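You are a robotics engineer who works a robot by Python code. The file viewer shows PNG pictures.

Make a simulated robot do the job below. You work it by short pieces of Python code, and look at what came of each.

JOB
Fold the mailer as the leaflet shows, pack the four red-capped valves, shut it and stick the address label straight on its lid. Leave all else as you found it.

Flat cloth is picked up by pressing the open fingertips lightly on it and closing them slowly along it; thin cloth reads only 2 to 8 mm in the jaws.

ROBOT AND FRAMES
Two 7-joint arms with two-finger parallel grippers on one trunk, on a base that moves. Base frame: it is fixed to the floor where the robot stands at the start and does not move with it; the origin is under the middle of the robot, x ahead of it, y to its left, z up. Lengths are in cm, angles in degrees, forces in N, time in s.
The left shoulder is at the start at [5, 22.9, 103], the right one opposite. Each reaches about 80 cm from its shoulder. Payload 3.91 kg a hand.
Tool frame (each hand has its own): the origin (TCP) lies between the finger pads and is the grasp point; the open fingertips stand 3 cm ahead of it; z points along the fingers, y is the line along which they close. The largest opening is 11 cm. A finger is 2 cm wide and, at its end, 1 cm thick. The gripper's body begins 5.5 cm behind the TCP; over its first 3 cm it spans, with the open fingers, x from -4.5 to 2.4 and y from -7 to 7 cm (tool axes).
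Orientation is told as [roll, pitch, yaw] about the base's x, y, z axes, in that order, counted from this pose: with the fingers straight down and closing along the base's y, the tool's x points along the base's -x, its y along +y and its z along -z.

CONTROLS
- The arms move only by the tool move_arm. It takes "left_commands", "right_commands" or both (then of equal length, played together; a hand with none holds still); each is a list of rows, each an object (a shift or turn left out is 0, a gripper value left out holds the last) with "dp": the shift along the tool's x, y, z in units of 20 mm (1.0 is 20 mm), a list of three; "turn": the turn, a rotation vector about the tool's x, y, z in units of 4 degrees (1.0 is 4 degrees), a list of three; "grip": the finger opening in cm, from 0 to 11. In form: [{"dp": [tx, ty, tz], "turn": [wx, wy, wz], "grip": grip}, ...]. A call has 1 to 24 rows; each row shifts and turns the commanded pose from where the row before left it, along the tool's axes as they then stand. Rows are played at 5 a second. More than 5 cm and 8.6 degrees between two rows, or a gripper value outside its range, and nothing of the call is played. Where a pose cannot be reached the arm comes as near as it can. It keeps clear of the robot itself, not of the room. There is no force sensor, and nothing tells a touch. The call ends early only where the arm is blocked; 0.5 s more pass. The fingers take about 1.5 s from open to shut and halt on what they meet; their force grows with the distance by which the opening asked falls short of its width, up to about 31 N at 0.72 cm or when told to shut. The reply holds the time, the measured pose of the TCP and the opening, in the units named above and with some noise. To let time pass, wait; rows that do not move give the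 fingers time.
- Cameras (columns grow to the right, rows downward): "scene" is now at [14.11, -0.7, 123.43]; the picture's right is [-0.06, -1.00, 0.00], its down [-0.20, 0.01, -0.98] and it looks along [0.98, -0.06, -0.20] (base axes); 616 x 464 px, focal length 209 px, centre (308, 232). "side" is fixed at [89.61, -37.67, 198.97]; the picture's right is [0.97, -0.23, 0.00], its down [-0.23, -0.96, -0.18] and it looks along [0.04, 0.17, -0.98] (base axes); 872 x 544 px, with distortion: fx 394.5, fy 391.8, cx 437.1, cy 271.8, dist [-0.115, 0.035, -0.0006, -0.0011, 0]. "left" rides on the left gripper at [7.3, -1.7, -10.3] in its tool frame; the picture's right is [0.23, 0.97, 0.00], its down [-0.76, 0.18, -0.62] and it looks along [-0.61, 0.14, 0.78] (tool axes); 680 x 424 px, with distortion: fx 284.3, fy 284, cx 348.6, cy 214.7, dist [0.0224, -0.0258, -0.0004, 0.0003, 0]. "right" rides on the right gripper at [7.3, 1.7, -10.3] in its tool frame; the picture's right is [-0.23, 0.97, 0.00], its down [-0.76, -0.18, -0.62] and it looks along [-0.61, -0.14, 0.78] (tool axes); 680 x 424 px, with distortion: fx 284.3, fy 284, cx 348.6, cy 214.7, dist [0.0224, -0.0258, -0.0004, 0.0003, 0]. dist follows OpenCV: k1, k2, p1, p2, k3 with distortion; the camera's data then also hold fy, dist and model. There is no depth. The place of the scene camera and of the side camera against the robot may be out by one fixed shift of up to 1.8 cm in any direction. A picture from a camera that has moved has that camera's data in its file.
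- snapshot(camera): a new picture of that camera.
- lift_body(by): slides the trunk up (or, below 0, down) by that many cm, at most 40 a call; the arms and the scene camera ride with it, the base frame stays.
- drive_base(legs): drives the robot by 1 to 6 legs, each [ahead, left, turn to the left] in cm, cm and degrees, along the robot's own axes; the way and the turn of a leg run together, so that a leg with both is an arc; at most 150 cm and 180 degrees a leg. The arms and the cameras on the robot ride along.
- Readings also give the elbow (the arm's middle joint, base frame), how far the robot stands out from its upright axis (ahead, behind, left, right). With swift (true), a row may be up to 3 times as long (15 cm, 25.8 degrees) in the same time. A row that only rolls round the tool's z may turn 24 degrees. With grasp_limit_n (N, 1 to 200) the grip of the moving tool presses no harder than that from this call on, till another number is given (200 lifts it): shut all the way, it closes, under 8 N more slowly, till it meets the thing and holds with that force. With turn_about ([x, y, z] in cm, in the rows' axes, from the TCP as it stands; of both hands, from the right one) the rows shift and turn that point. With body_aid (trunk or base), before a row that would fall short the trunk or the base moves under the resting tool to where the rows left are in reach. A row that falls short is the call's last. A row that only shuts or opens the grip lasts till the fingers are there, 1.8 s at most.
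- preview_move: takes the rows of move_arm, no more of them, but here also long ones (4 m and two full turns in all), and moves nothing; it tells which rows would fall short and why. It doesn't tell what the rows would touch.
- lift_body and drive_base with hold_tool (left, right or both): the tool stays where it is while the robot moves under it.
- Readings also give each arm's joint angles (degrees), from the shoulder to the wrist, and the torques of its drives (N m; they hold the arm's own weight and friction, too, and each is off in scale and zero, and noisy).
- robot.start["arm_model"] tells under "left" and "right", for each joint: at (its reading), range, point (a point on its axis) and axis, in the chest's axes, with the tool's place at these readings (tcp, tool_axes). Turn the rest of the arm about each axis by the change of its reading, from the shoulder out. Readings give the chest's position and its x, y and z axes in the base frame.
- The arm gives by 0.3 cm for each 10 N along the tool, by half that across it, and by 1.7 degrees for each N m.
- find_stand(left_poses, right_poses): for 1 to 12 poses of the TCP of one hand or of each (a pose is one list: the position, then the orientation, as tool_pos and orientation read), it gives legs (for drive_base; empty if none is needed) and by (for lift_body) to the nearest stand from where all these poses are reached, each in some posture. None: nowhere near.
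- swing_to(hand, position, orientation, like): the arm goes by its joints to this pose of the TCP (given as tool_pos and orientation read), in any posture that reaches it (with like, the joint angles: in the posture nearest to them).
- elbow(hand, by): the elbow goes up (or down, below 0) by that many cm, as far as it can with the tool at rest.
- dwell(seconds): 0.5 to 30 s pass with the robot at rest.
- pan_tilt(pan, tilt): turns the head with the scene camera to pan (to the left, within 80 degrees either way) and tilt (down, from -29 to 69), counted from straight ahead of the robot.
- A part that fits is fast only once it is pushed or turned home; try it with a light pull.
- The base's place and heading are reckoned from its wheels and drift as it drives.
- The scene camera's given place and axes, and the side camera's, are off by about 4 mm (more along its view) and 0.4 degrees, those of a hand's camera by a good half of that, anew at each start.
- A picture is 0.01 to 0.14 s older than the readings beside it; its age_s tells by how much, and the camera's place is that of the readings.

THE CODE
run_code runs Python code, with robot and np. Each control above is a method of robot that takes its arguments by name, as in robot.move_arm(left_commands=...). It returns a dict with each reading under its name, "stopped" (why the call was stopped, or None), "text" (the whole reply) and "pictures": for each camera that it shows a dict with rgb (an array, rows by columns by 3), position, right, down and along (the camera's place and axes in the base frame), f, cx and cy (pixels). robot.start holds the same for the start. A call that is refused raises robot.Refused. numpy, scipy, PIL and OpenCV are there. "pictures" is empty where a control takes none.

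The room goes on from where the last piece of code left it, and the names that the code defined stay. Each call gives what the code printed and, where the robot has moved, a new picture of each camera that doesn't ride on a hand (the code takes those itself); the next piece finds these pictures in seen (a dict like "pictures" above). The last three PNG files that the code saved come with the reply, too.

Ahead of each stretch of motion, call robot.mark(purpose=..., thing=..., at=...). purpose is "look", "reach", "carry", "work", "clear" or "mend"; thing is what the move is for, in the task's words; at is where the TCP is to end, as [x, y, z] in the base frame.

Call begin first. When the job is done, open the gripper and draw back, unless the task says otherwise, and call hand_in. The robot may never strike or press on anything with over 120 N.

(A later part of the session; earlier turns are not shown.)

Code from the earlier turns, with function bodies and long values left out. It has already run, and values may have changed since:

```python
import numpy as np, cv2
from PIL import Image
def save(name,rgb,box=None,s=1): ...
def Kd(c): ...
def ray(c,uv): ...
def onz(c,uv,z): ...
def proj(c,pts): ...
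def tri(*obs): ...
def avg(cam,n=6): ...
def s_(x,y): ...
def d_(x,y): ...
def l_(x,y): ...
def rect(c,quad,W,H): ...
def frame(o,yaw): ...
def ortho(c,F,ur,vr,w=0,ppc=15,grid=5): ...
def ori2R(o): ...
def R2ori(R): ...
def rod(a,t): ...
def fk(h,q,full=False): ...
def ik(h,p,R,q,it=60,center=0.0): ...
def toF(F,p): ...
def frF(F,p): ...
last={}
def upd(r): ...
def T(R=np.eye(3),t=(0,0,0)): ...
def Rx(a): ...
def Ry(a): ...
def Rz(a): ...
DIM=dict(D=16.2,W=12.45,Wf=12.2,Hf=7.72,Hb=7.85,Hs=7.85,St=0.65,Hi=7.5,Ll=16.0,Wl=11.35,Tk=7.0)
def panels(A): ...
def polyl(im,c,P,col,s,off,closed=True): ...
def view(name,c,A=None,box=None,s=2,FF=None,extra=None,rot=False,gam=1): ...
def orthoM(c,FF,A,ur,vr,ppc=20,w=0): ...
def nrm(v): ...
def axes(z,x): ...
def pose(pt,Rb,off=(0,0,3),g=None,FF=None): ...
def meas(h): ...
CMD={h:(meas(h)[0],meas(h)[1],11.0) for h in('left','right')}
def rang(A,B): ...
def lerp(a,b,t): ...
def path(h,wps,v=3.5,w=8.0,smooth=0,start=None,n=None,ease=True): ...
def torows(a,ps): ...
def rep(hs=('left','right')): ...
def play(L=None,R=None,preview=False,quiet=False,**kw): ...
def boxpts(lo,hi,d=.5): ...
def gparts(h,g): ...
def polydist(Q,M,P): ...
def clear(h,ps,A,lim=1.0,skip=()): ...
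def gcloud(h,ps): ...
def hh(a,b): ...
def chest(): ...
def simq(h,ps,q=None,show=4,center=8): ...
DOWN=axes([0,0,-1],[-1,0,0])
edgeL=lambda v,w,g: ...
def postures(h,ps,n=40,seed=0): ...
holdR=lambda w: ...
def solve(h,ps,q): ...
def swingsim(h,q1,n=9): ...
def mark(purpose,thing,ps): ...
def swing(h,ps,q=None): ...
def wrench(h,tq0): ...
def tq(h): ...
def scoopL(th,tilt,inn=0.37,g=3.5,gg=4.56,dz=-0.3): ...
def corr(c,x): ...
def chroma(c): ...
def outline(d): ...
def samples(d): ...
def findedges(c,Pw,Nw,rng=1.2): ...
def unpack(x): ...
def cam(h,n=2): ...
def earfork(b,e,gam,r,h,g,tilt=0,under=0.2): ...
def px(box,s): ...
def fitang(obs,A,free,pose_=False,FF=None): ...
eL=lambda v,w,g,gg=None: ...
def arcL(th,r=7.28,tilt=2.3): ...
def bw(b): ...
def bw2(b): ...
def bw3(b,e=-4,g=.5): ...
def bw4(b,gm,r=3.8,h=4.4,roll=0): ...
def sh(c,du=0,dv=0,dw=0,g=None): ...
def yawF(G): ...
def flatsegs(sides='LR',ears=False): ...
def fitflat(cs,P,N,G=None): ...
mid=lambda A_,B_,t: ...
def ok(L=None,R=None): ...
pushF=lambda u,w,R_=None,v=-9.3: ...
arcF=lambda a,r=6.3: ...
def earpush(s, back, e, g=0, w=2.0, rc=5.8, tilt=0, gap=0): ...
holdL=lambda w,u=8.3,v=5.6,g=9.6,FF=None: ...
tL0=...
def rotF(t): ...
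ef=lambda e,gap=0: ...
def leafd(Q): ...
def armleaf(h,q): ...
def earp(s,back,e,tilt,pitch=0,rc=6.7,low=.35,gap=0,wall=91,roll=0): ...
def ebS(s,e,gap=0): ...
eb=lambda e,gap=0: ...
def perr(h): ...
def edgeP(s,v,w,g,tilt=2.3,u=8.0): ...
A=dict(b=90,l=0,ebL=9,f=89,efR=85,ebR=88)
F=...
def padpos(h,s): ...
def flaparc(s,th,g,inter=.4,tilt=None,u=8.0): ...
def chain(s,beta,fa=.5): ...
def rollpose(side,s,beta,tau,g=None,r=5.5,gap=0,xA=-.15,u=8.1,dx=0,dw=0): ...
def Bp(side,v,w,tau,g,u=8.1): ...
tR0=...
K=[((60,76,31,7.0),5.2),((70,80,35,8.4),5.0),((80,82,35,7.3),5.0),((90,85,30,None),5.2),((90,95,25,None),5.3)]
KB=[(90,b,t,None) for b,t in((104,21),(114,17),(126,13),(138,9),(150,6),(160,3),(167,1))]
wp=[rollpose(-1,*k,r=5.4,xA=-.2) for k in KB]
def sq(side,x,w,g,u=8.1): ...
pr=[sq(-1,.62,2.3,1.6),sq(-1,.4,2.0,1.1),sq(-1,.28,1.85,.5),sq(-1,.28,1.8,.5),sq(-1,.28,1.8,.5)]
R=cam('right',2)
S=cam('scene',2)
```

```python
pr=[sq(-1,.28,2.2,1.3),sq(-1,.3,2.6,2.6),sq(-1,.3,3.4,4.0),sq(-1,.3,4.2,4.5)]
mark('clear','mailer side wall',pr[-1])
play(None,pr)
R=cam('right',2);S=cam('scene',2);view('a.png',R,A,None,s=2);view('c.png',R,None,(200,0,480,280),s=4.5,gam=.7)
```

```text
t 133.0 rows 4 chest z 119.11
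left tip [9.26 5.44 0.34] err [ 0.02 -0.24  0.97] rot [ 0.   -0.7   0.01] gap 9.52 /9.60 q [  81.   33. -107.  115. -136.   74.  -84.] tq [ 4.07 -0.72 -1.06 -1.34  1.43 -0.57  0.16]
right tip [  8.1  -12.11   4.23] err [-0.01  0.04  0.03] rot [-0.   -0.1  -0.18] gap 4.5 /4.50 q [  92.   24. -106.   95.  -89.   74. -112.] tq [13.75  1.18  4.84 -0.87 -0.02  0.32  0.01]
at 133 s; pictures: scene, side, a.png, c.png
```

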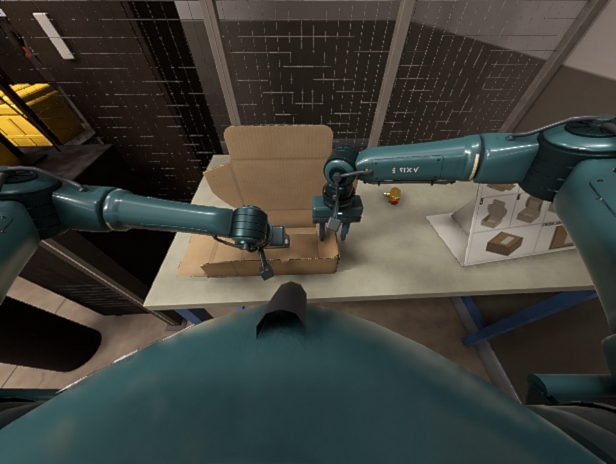

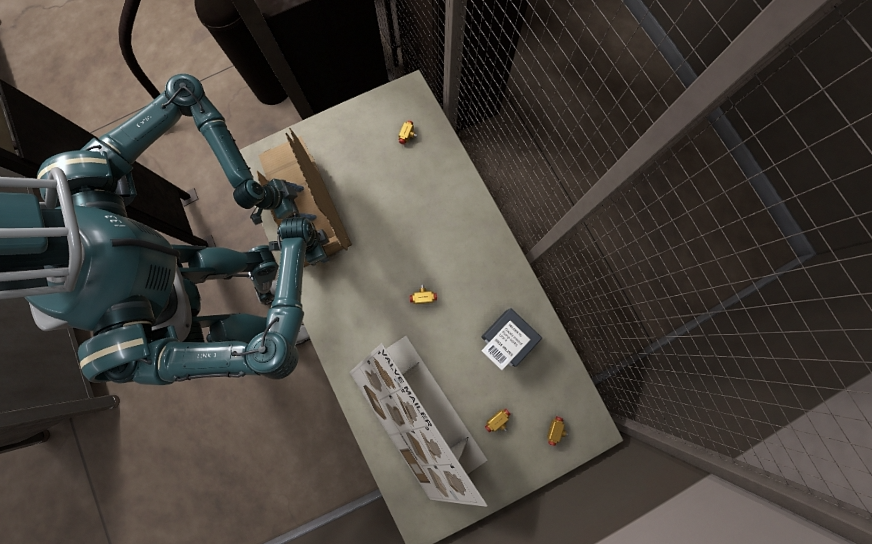

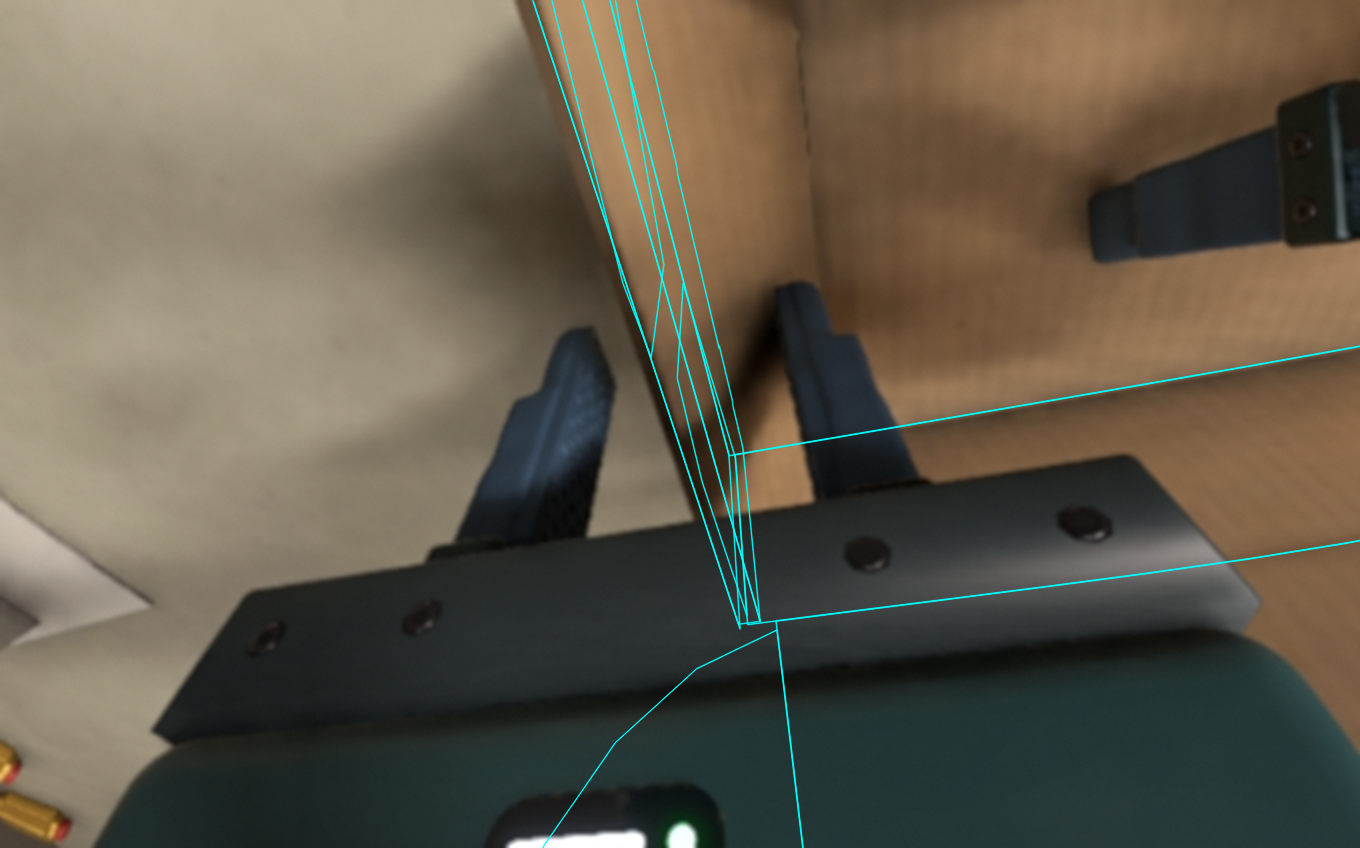

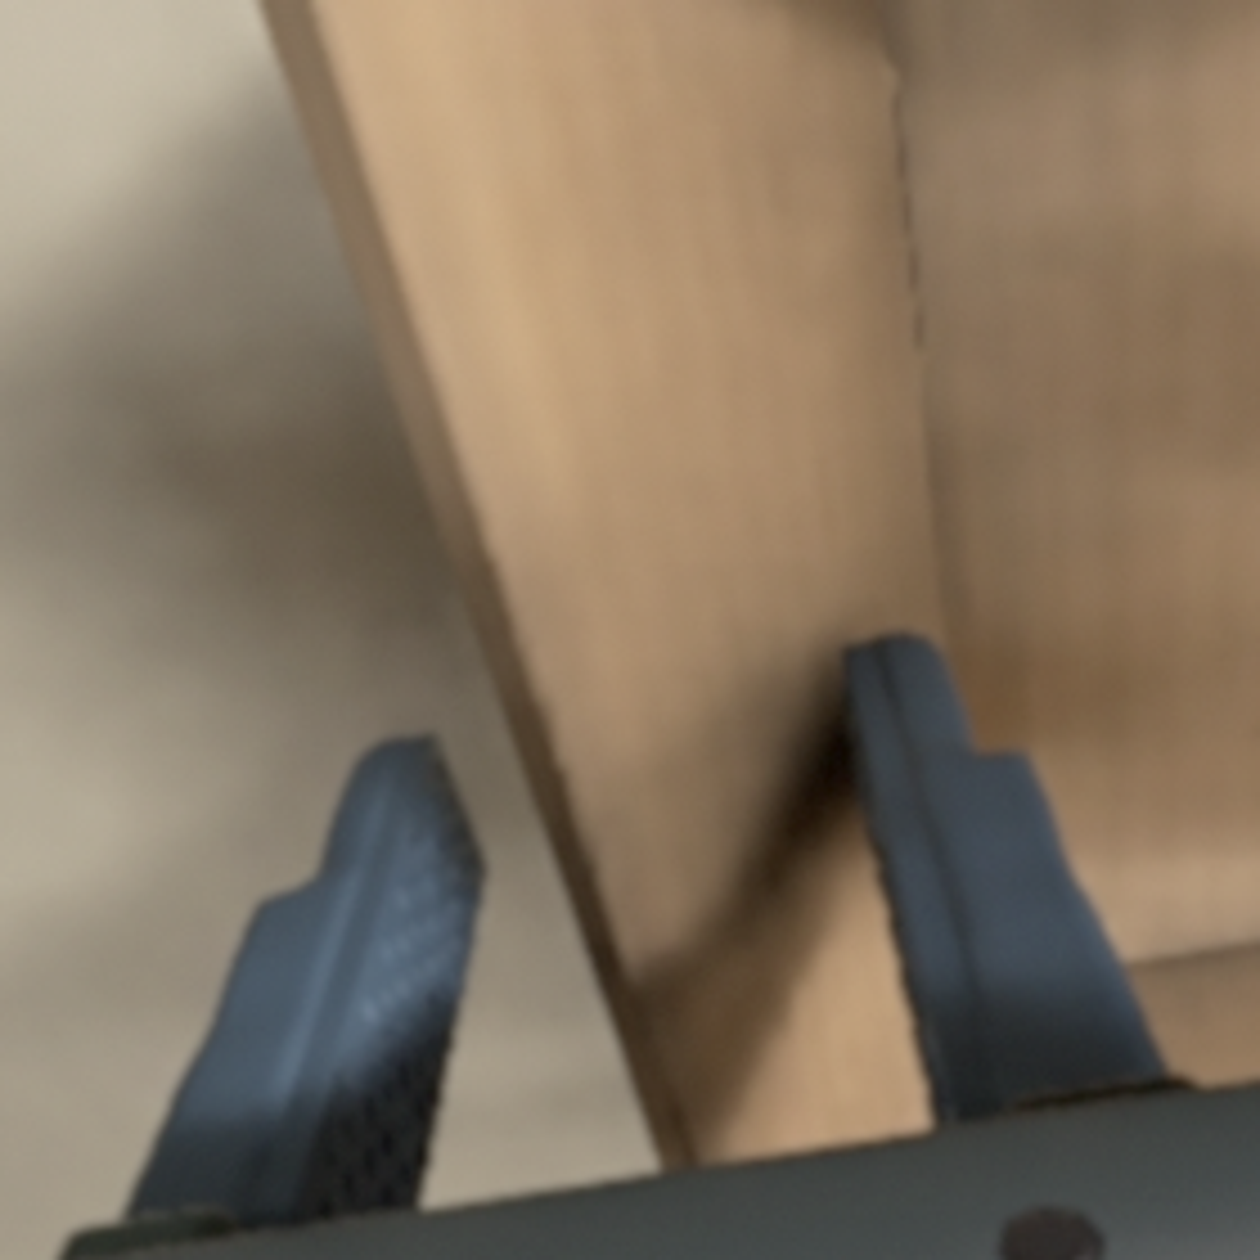

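```python
import inspect
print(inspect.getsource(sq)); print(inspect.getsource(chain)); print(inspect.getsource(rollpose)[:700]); print(DIM)
L=cam('left',3);R=cam('right',3);S=cam('scene',3);D=cam('side',3)
view('a.png',L,None,None,2);view('b.png',R,None,None,2);view('c.png',S,None,(150,60,500,400),3)
rep()
```

```text
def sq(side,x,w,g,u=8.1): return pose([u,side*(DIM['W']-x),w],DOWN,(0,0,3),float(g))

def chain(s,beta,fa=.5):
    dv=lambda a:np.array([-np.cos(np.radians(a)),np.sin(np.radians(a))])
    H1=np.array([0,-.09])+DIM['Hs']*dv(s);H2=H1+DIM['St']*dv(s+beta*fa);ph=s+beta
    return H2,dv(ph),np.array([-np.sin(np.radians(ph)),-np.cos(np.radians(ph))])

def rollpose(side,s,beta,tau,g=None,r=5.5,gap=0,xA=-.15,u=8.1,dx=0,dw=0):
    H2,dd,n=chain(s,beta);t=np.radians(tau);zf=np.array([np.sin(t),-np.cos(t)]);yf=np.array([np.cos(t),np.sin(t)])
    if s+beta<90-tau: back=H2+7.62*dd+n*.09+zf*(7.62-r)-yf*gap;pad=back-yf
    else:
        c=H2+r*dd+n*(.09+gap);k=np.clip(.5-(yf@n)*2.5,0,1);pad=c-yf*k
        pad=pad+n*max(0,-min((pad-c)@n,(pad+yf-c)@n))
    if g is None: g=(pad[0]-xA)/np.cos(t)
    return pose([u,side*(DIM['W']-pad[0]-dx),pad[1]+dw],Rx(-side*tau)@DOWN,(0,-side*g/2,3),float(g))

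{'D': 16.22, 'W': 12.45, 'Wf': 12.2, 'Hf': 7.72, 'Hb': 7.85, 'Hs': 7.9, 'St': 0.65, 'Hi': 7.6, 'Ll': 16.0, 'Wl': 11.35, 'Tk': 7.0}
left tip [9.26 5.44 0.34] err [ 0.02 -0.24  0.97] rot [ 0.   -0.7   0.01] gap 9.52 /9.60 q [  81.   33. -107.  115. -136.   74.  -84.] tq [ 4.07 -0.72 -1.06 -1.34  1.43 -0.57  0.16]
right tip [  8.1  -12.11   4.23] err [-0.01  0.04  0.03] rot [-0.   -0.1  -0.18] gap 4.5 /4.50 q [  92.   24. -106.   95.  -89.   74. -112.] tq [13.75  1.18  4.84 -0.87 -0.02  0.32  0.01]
at 133 s; pictures: a.png, b.png, c.png
```

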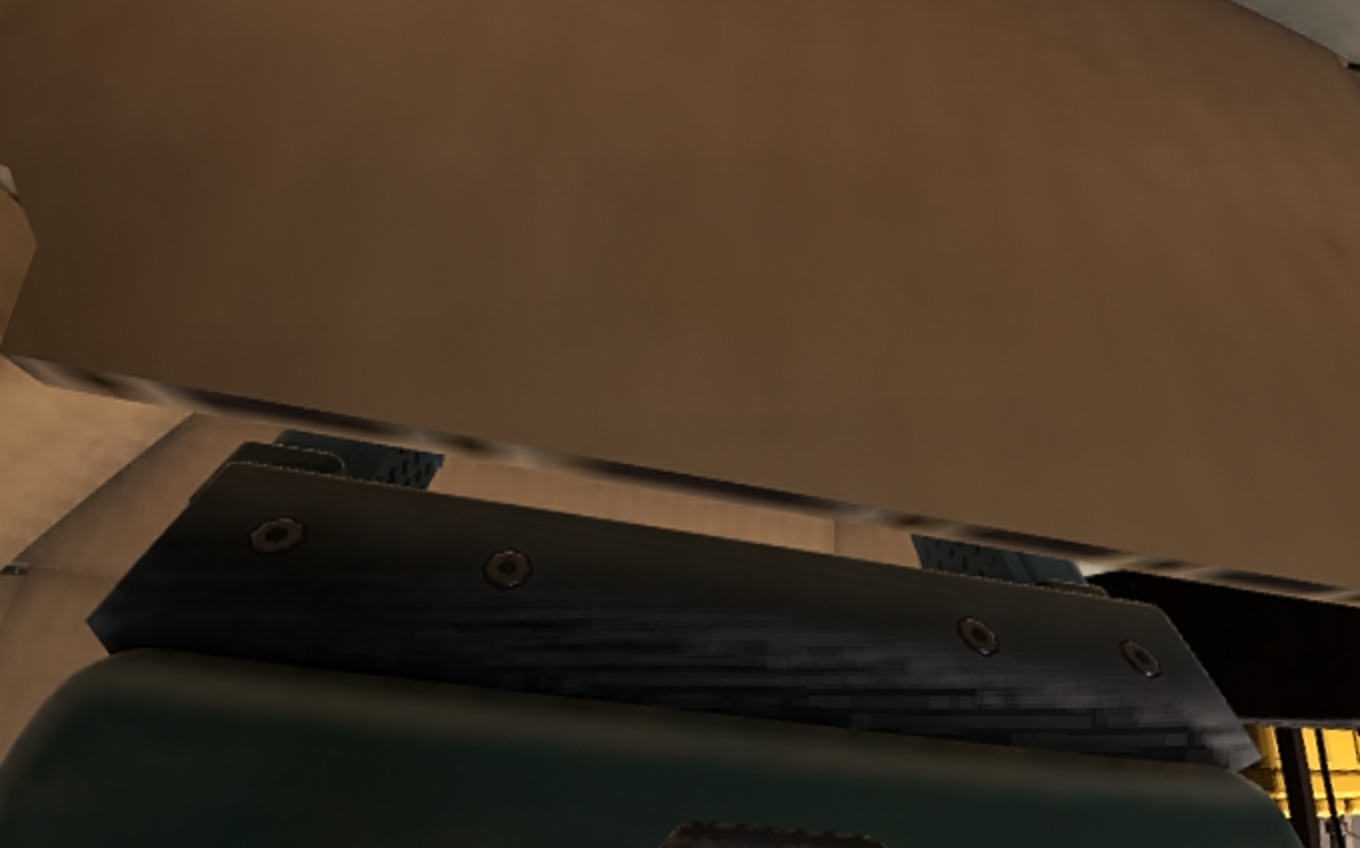

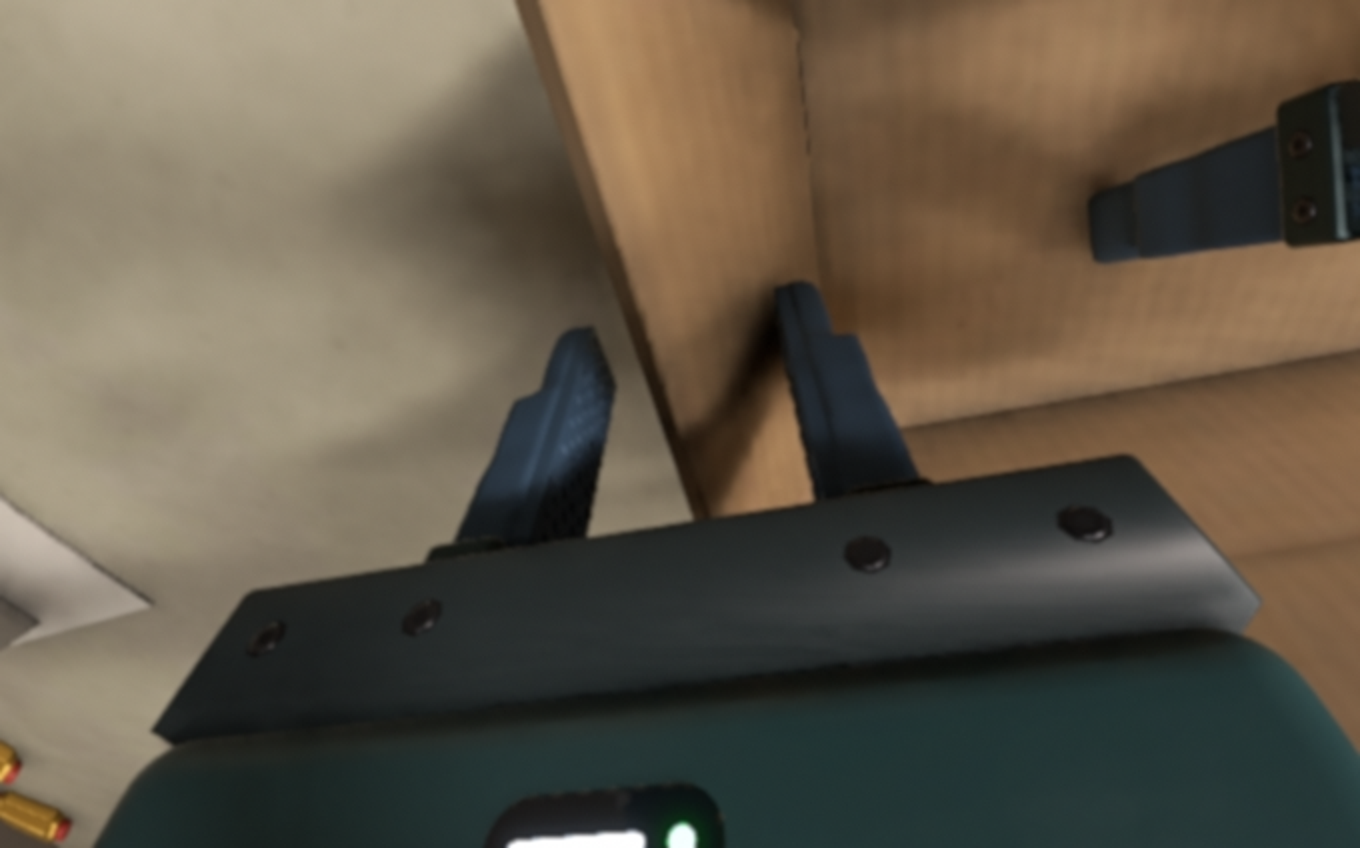

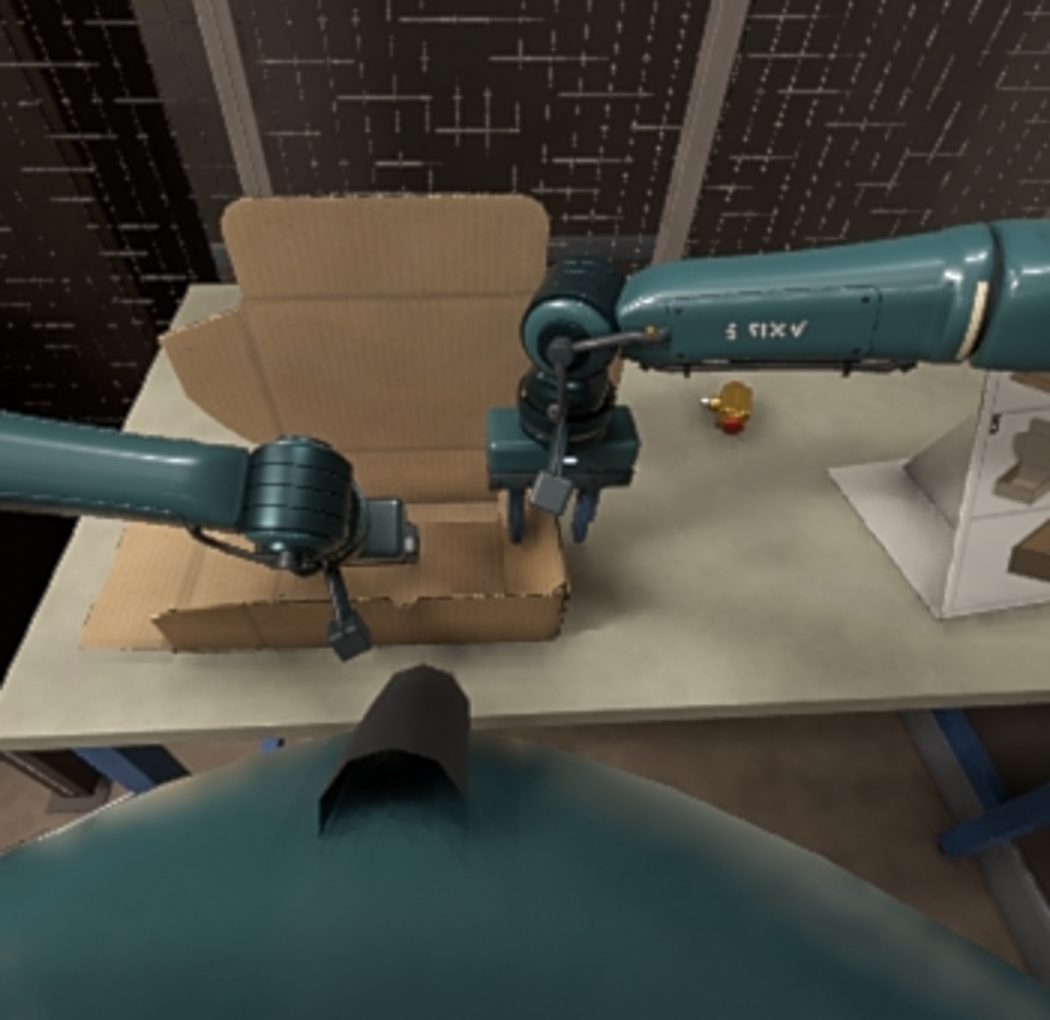

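```python
R=cam('right',8)
print(toF(F,R['position']))
A2={**A,'sR':87,'aR':79,'iR':79}
i1=view(None,R,None,(240,0,440,270),4.5,gam=.8);i2=view(None,R,A2,(240,0,440,270),4.5,gam=.8)
Image.fromarray(np.hstack([i1,i2])).save('a.png')
S=cam('scene',8)
i1=view(None,S,None,(300,215,360,285),12,gam=.8);i2=view(None,S,A2,(300,215,360,285),12,gam=.8)
Image.fromarray(np.hstack([i1,i2])).save('b.png')
for r in (20,60,100,140,200,240):
    c0=int(262+r*.335)
    print(r,c0-8,R['rgb'][r,c0-8:c0+22].astype(int).sum(1))
```

```text
[  1.01 -10.22  17.48]
20 260 [367 366 355 330 294 265 246 245 245 246 247 245 243 246 266 313 363 396 419 434 440 442 440 436 435 435 436 435 435 435]
60 274 [263 263 260 251 241 240 243 249 249 249 246 243 246 271 313 354 385 408 416 420 415 412 412 410 412 412 412 415 419 420]
100 287 [160 161 159 164 180 200 213 217 219 218 217 216 223 250 294 338 370 385 393 395 396 396 396 398 399 398 401 403 404 408]
140 300 [175 179 179 180 176 162 145 137 139 138 141 141 150 177 221 263 291 305 316 321 324 325 325 327 327 326 329 333 335 339]
200 321 [283 285 288 282 252 188 118  80  71  73  73  84 120 168 206 229 237 235 238 236 240 242 246 251 251 255 256 257 256 250]
240 334 [331 328 326 323 307 259 185 116  87  85  85  83  84  86  89  94 101 106 106 107 108 109 110 115 119 124 129 136 146 155]
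at 133 s; pictures: a.png, b.png
```

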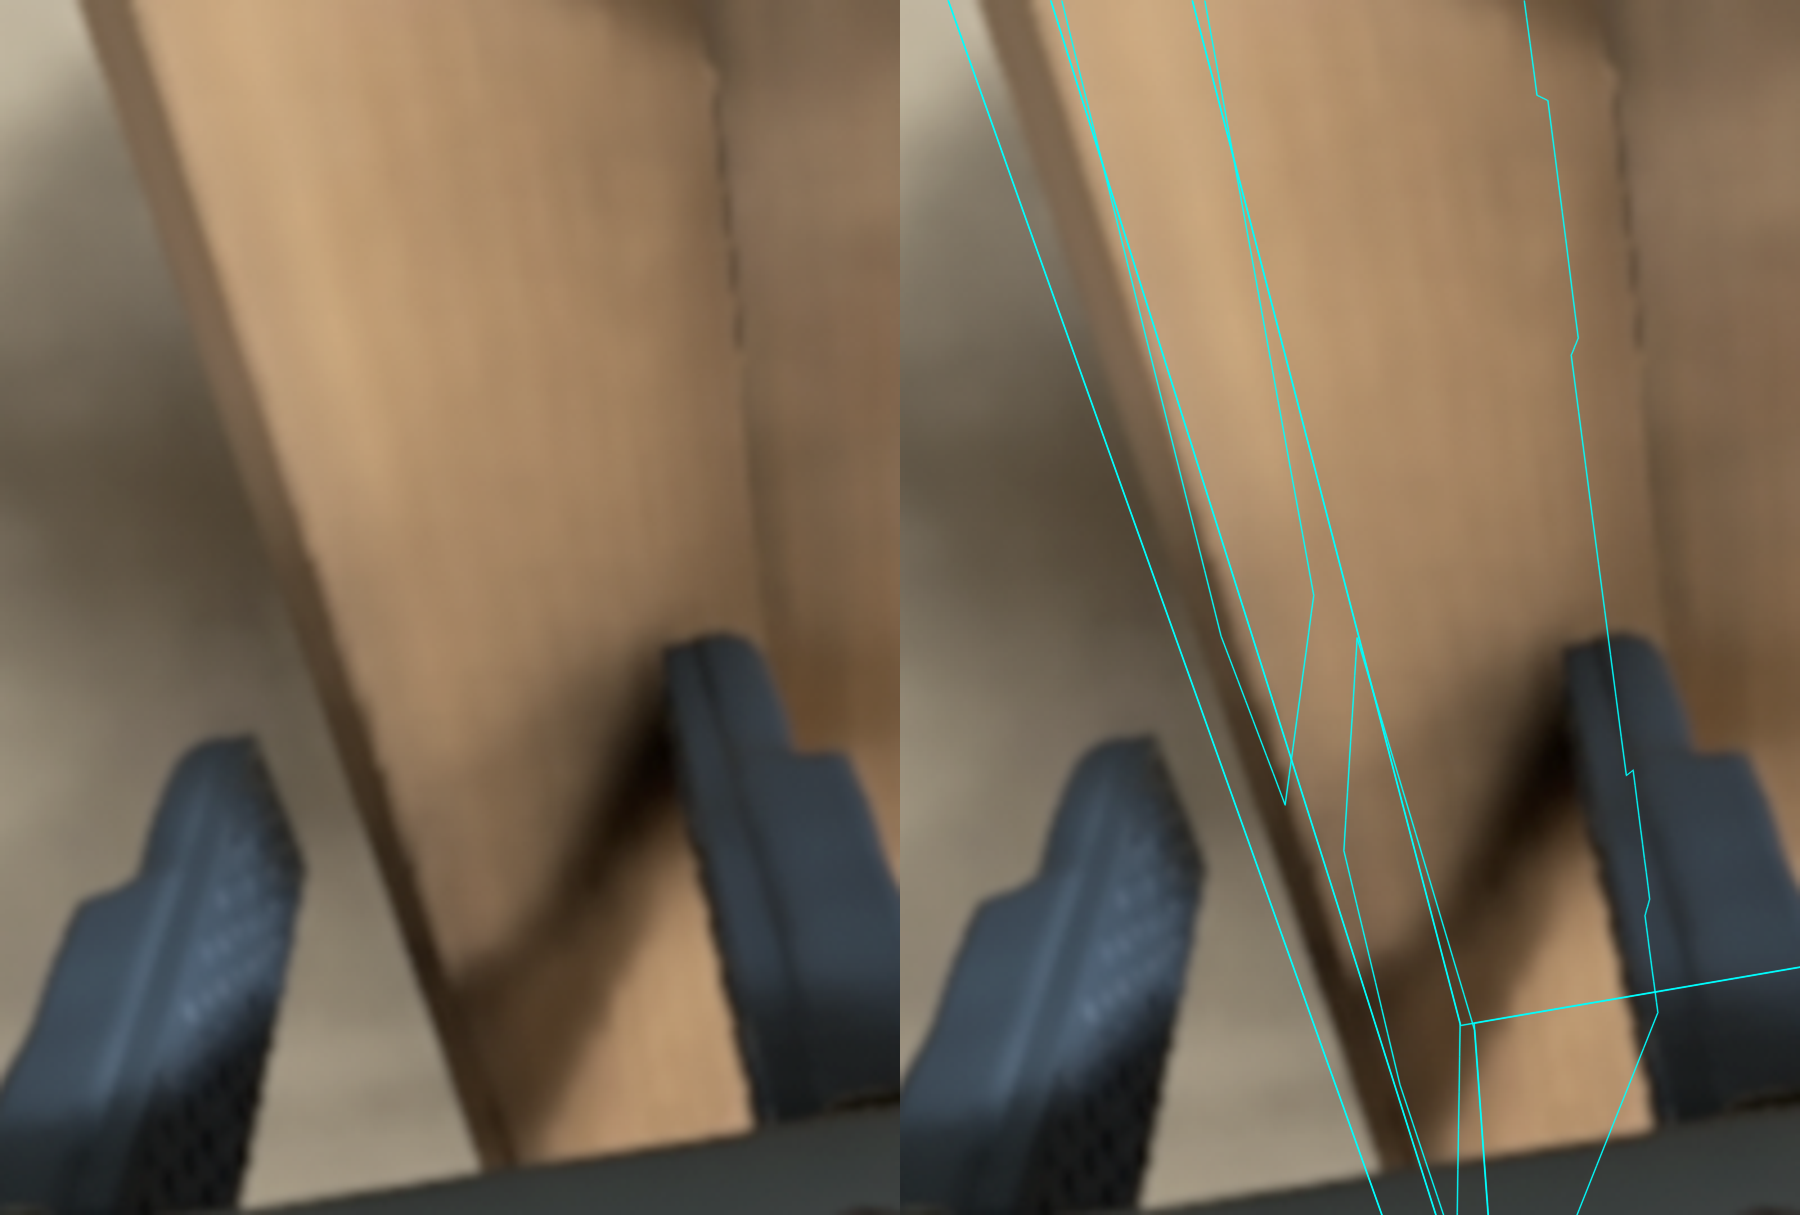

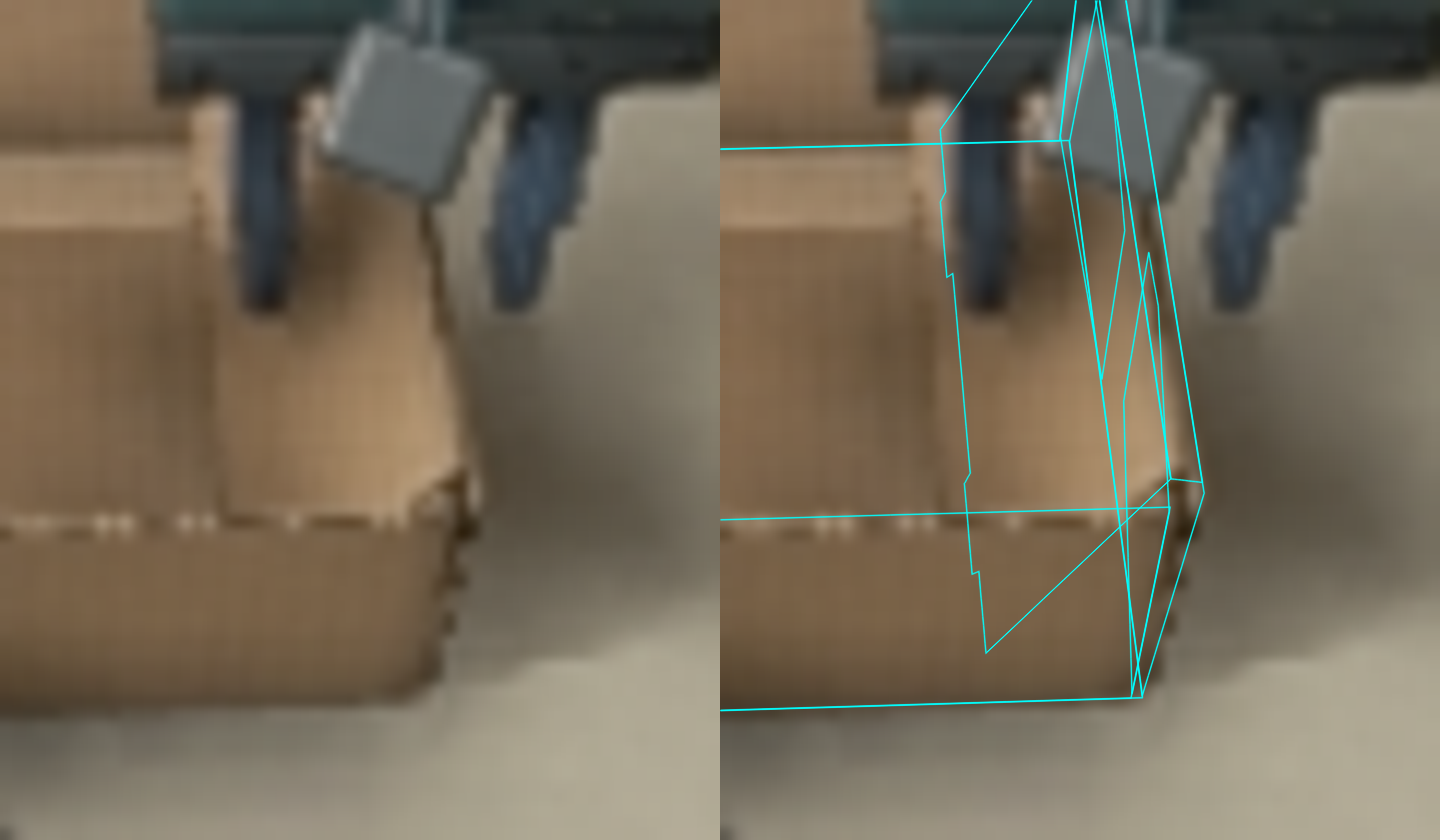

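```python
def vw(c,p):
    o=toF(F,c['position']);d=F[1].T@np.array(ray(c,np.array(p,float))).ravel()[-3:]
    return o[1:],d[1:]/np.linalg.norm(d[1:]),np.degrees(np.arctan2(d[1],-d[2]))
b=lambda x,y:(240+x/4.5-.5,y/4.5-.5)
pts={'sil0':b(80,0),'sil1':b(483,1170),'apex0':b(132,0),'apex1':b(452,985),'tab0':b(718,100),'tab1':b(740,345),'edge':b(760,560),'ftip':b(668,648)}
for k,p in pts.items(): print(k,vw(R,p))
bs=lambda x,y:(300+x/12-.5,215+y/12-.5)
for k,p in {'apexS':bs(463,472),'apexS2':bs(420,210),'edgeS':bs(222,500),'edgeS2':bs(205,235),'sil':bs(478,470)}.items(): print(k,vw(S,p))
print(padpos('right',1),padpos('right',-1))
D=cam('side',8)
q=proj(D,frF(F,np.array([[8,-12,4.]])))[0];print(q)
bx=(int(q[0]-50),int(q[1]-45),int(q[0]+50),int(q[1]+45))
Image.fromarray(np.hstack([view(None,D,None,bx,8),view(None,D,A2,bx,8)])).save('a.png')
```

```text
sil0 (array([-10.22,  17.48]), array([-0.25, -0.97]), np.float64(-14.373632731488557))
sil1 (array([-10.22,  17.48]), array([-0.25, -0.97]), np.float64(-14.390790428315912))
apex0 (array([-10.22,  17.48]), array([-0.22, -0.98]), np.float64(-12.665954908399307))
apex1 (array([-10.22,  17.48]), array([-0.22, -0.98]), np.float64(-12.639210583191016))
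tab0 (array([-10.22,  17.48]), array([ 0.12, -0.99]), np.float64(7.064489227268064))
tab1 (array([-10.22,  17.48]), array([ 0.12, -0.99]), np.float64(6.971453135309963))
edge (array([-10.22,  17.48]), array([ 0.12, -0.99]), np.float64(6.913198556847743))
ftip (array([-10.22,  17.48]), array([ 0.04, -1.  ]), np.float64(2.2698037679141505))
apexS (array([-4.46, 48.54]), array([-0.19, -0.98]), np.float64(-11.21057776894506))
apexS2 (array([-4.46, 48.54]), array([-0.19, -0.98]), np.float64(-11.127413587237399))
edgeS (array([-4.46, 48.54]), array([-0.08, -1.  ]), np.float64(-4.671409552722759))
edgeS2 (array([-4.46, 48.54]), array([-0.08, -1.  ]), np.float64(-4.780206341745594))
sil (array([-4.46, 48.54]), array([-0.2 , -0.98]), np.float64(-11.614530819908008))
[ 8.1  -9.86  4.23] [  8.09 -14.36   4.23]
[321.76 251.38]
at 133 s; pictures: a.png
```

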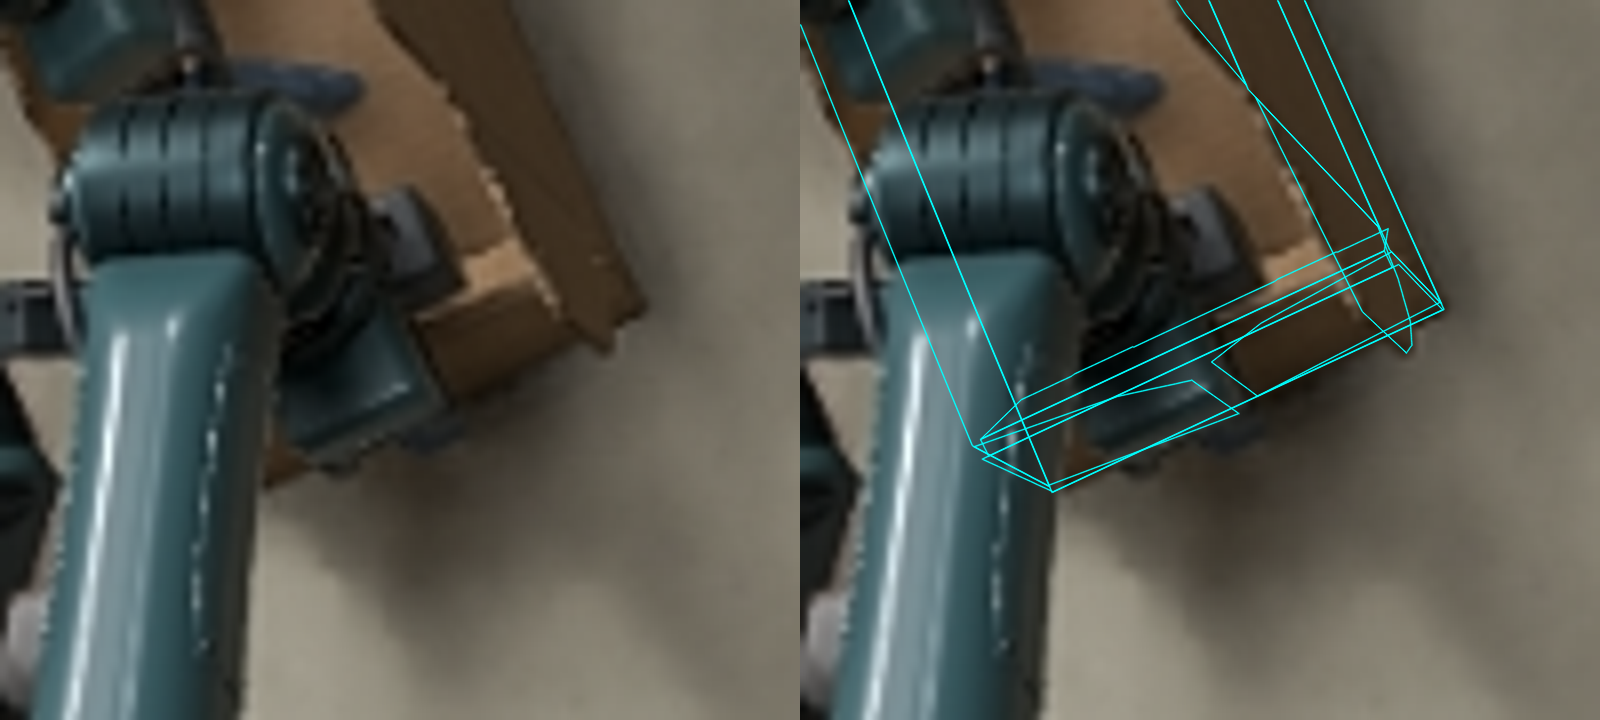

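```python
def sqp(side,x,w,g,u=9.0,p=30): return pose([u,side*(DIM['W']-x),w],Ry(-p)@DOWN,(-1,0,3) if p<0 else (1,0,3),float(g))
A.update(sR=90,aR=60,iR=120)
for w in (2.6,1.0):
  for u in (7.5,8.3,9):
    ps=sqp(-1,.32,w,1.15,u);print(w,u,clear('right',ps,A,1.2,skip=('sR','iR','efR','ebR')),hh(CMD['left'],ps))
pp=path('right',[sqp(-1,.32,3.2,1.6,8.3,24),sqp(-1,.32,2.2,1.15,8.3)],v=1.5,w=6)
print(len(pp));ok(None,pp)
print(wrench('right',tR0),wrench('left',tL0))
```

```text
2.6 7.5 {'fing+:aR': 0.33, 'fing-:aR': 0.26, 'body:aR': 1.06} 6.0
2.6 8.3 {'fing+:aR': 0.33, 'fing-:aR': 0.26, 'body:aR': 1.06} 5.9
2.6 9 {'fing+:aR': 0.33, 'fing-:aR': 0.26, 'body:aR': 1.06} 5.9
1.0 7.5 {'tip+:table': 1.0, 'fing+:aR': 0.33, 'tip-:table': 1.0, 'fing-:aR': 0.26, 'body:aR': 0.01} 5.8
1.0 8.3 {'tip+:table': 1.0, 'fing+:aR': 0.33, 'tip-:table': 1.0, 'fing-:aR': 0.26, 'body:aR': 0.01} 5.8
1.0 9 {'tip+:table': 1.0, 'fing+:aR': 0.33, 'tip-:table': 1.0, 'fing-:aR': 0.26, 'body:aR': 0.01} 5.8
7
every row is in reach
[ 0.56 -2.78  2.01] [  4.12  -3.15 -24.35]
at 133 s; pictures: scene, side
```

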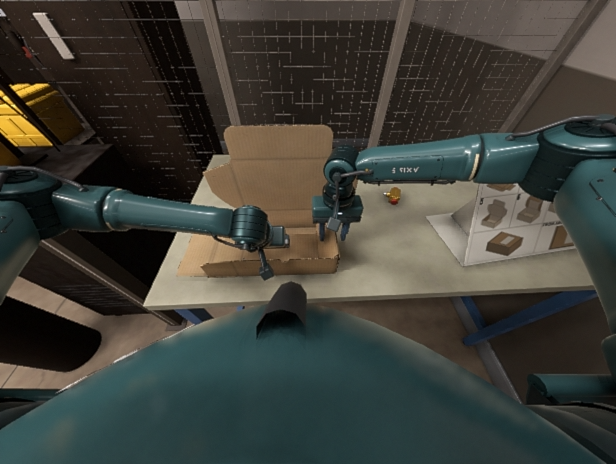

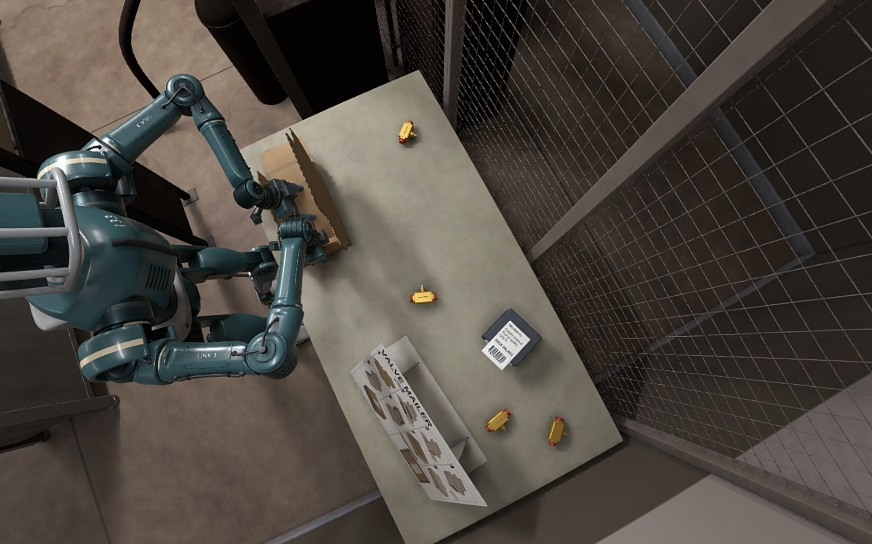

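```python
goal=sqp(-1,.32,1.1,1.15,8.3)
mark('mend','right side wall: press the roll-over flap home',goal)
play(None,pp)
tRa=np.array(last['right_joint torques']);print(padpos('right',1),padpos('right',-1))
play(None,path('right',[goal],v=.4,ease=False))
print(wrench('right',tRa))
R=cam('right',3);S=cam('scene',4)
view('a.png',R,None,None,2,gam=.8);view('b.png',S,None,(280,200,380,300),9,gam=.8)
```

```text
t 135.2 rows 7 chest z 118.35
left tip [9.28 5.43 0.34] err [ 0.04 -0.26  0.97] rot [ 0.   -0.7   0.11] gap 9.52 /9.60 q [  81.   34. -106.  115. -135.   75.  -85.] tq [ 4.22 -0.56 -0.51 -0.99  1.4  -0.68  0.11]
right tip [  9.27 -12.03   2.73] err [0.1  0.08 0.03] rot [ 0.35 -0.    0.12] gap 1.25 /1.15 q [  94.   26. -116.  115. -130.   68.  -80.] tq [12.1   0.57  4.73  0.16 -0.36  0.15  0.07]
[  9.27 -11.4    2.74] [  9.27 -12.65   2.73]
t 136.0 rows 3 chest z 118.36
left tip [9.27 5.43 0.34] err [ 0.03 -0.26  0.97] rot [ 0.   -0.8   0.11] gap 9.52 /9.60 q [  81.   34. -106.  115. -135.   75.  -85.] tq [ 3.67 -1.2  -0.65 -1.21  1.39 -0.48  0.12]
right tip [  9.26 -11.95   2.01] err [0.08 0.16 0.4 ] rot [ 0.43 -0.4  -0.03] gap 1.21 /1.15 q [  93.   26. -117.  114. -132.   68.  -79.] tq [ 9.53 -0.31  2.78 -0.41  0.15 -0.15 -0.01]
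[ 1.74  1.06 -7.84]
at 136 s; pictures: scene, side, a.png, b.png
```

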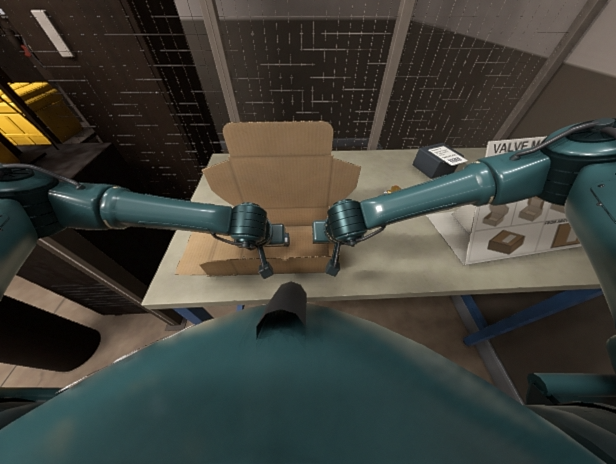

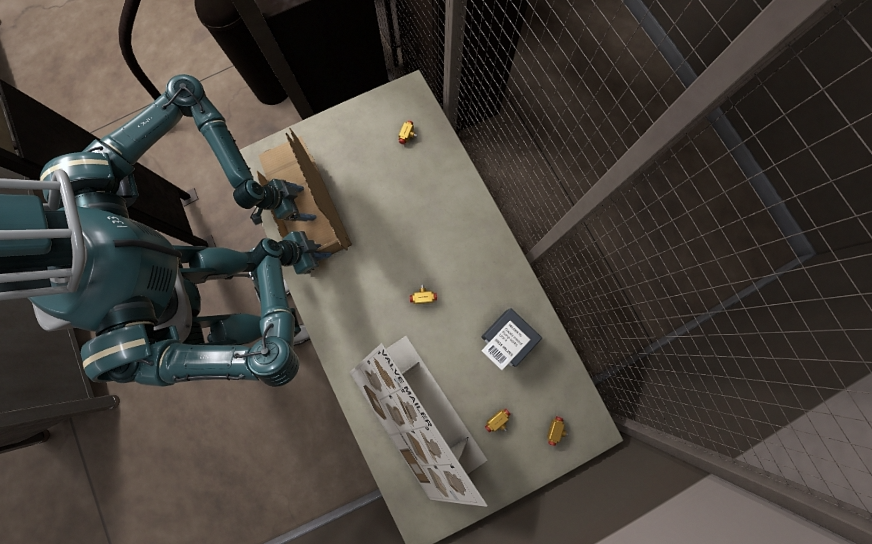

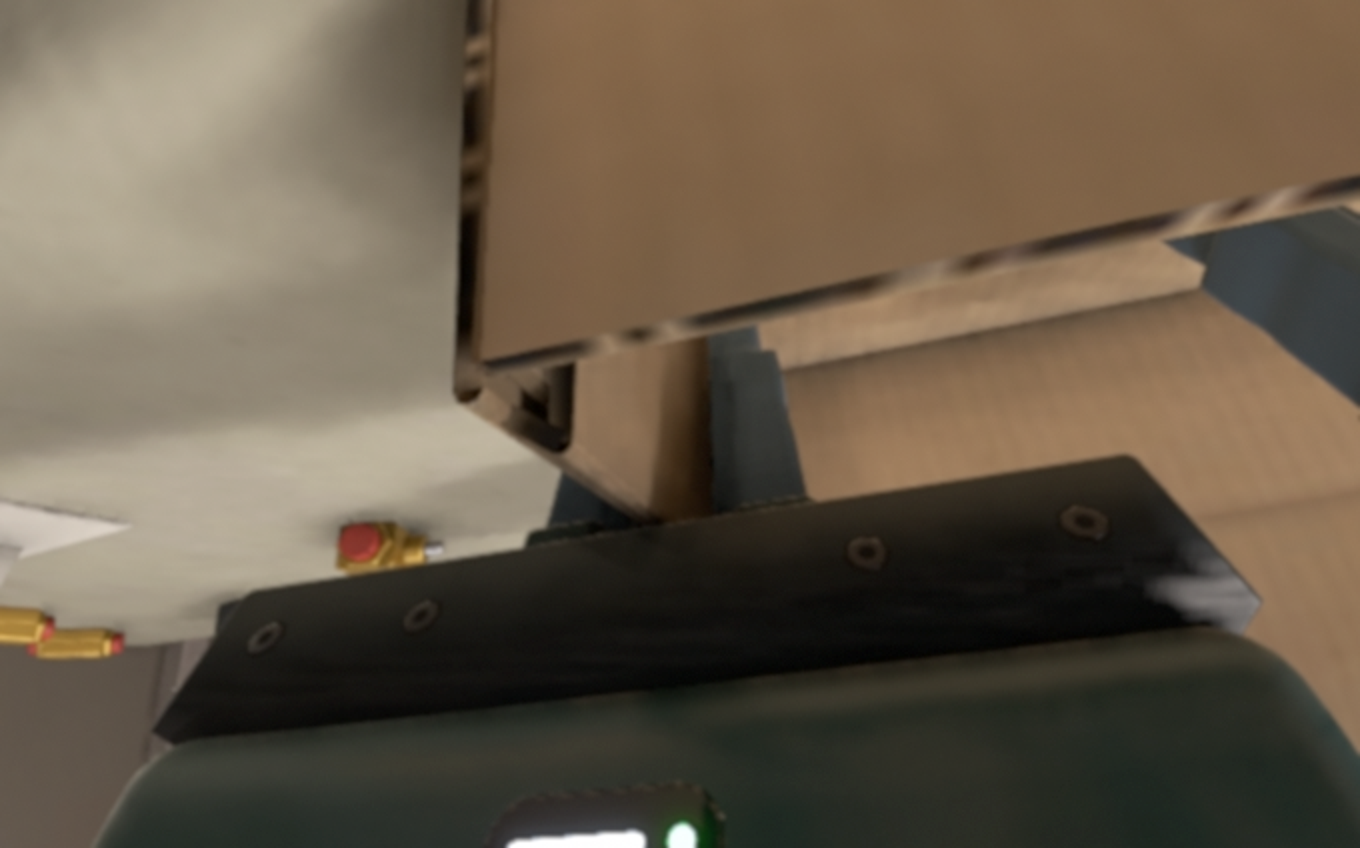

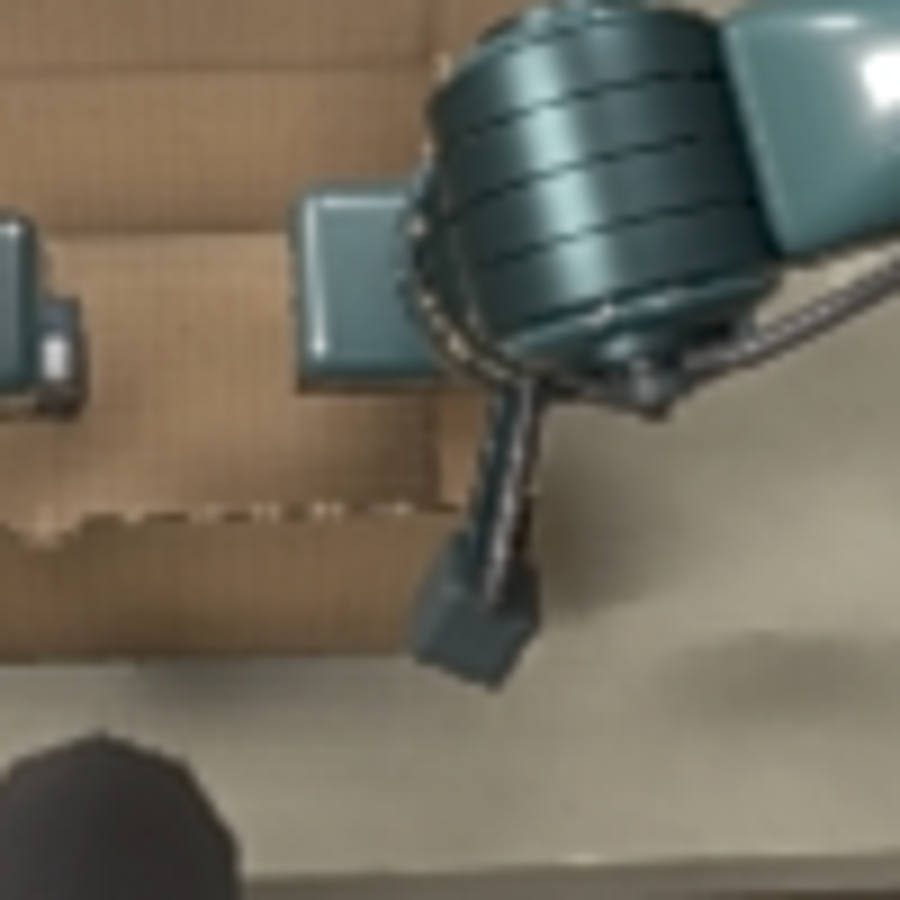

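```python
goal=sqp(-1,.30,.3,1.15,8.3)
mark('work','right side wall: press the tabs into their slots',goal)
play(None,path('right',[goal],v=.25,ease=False))
print(wrench('right',tRa))
R=cam('right',3)
view('a.png',R,None,(150,60,450,300),4,gam=.8,rot=True);
```

```text
t 137.1 rows 4 chest z 118.33
left tip [9.28 5.43 0.34] err [ 0.03 -0.26  0.97] rot [ 0.   -1.    0.11] gap 9.52 /9.60 q [  81.   34. -106.  115. -135.   75.  -85.] tq [ 3.92 -1.03 -0.5  -0.78  1.61 -0.4   0.09]
right tip [  9.22 -12.07   1.65] err [0.06 0.07 0.85] rot [ 0.26  0.2  -0.13] gap 1.25 /1.15 q [  92.   26. -117.  114. -131.   67.  -80.] tq [ 5.32 -0.86 -0.05 -0.57  0.47 -0.68 -0.02]
[  4.86   3.21 -19.11]
at 137 s; pictures: scene, side, a.png
```

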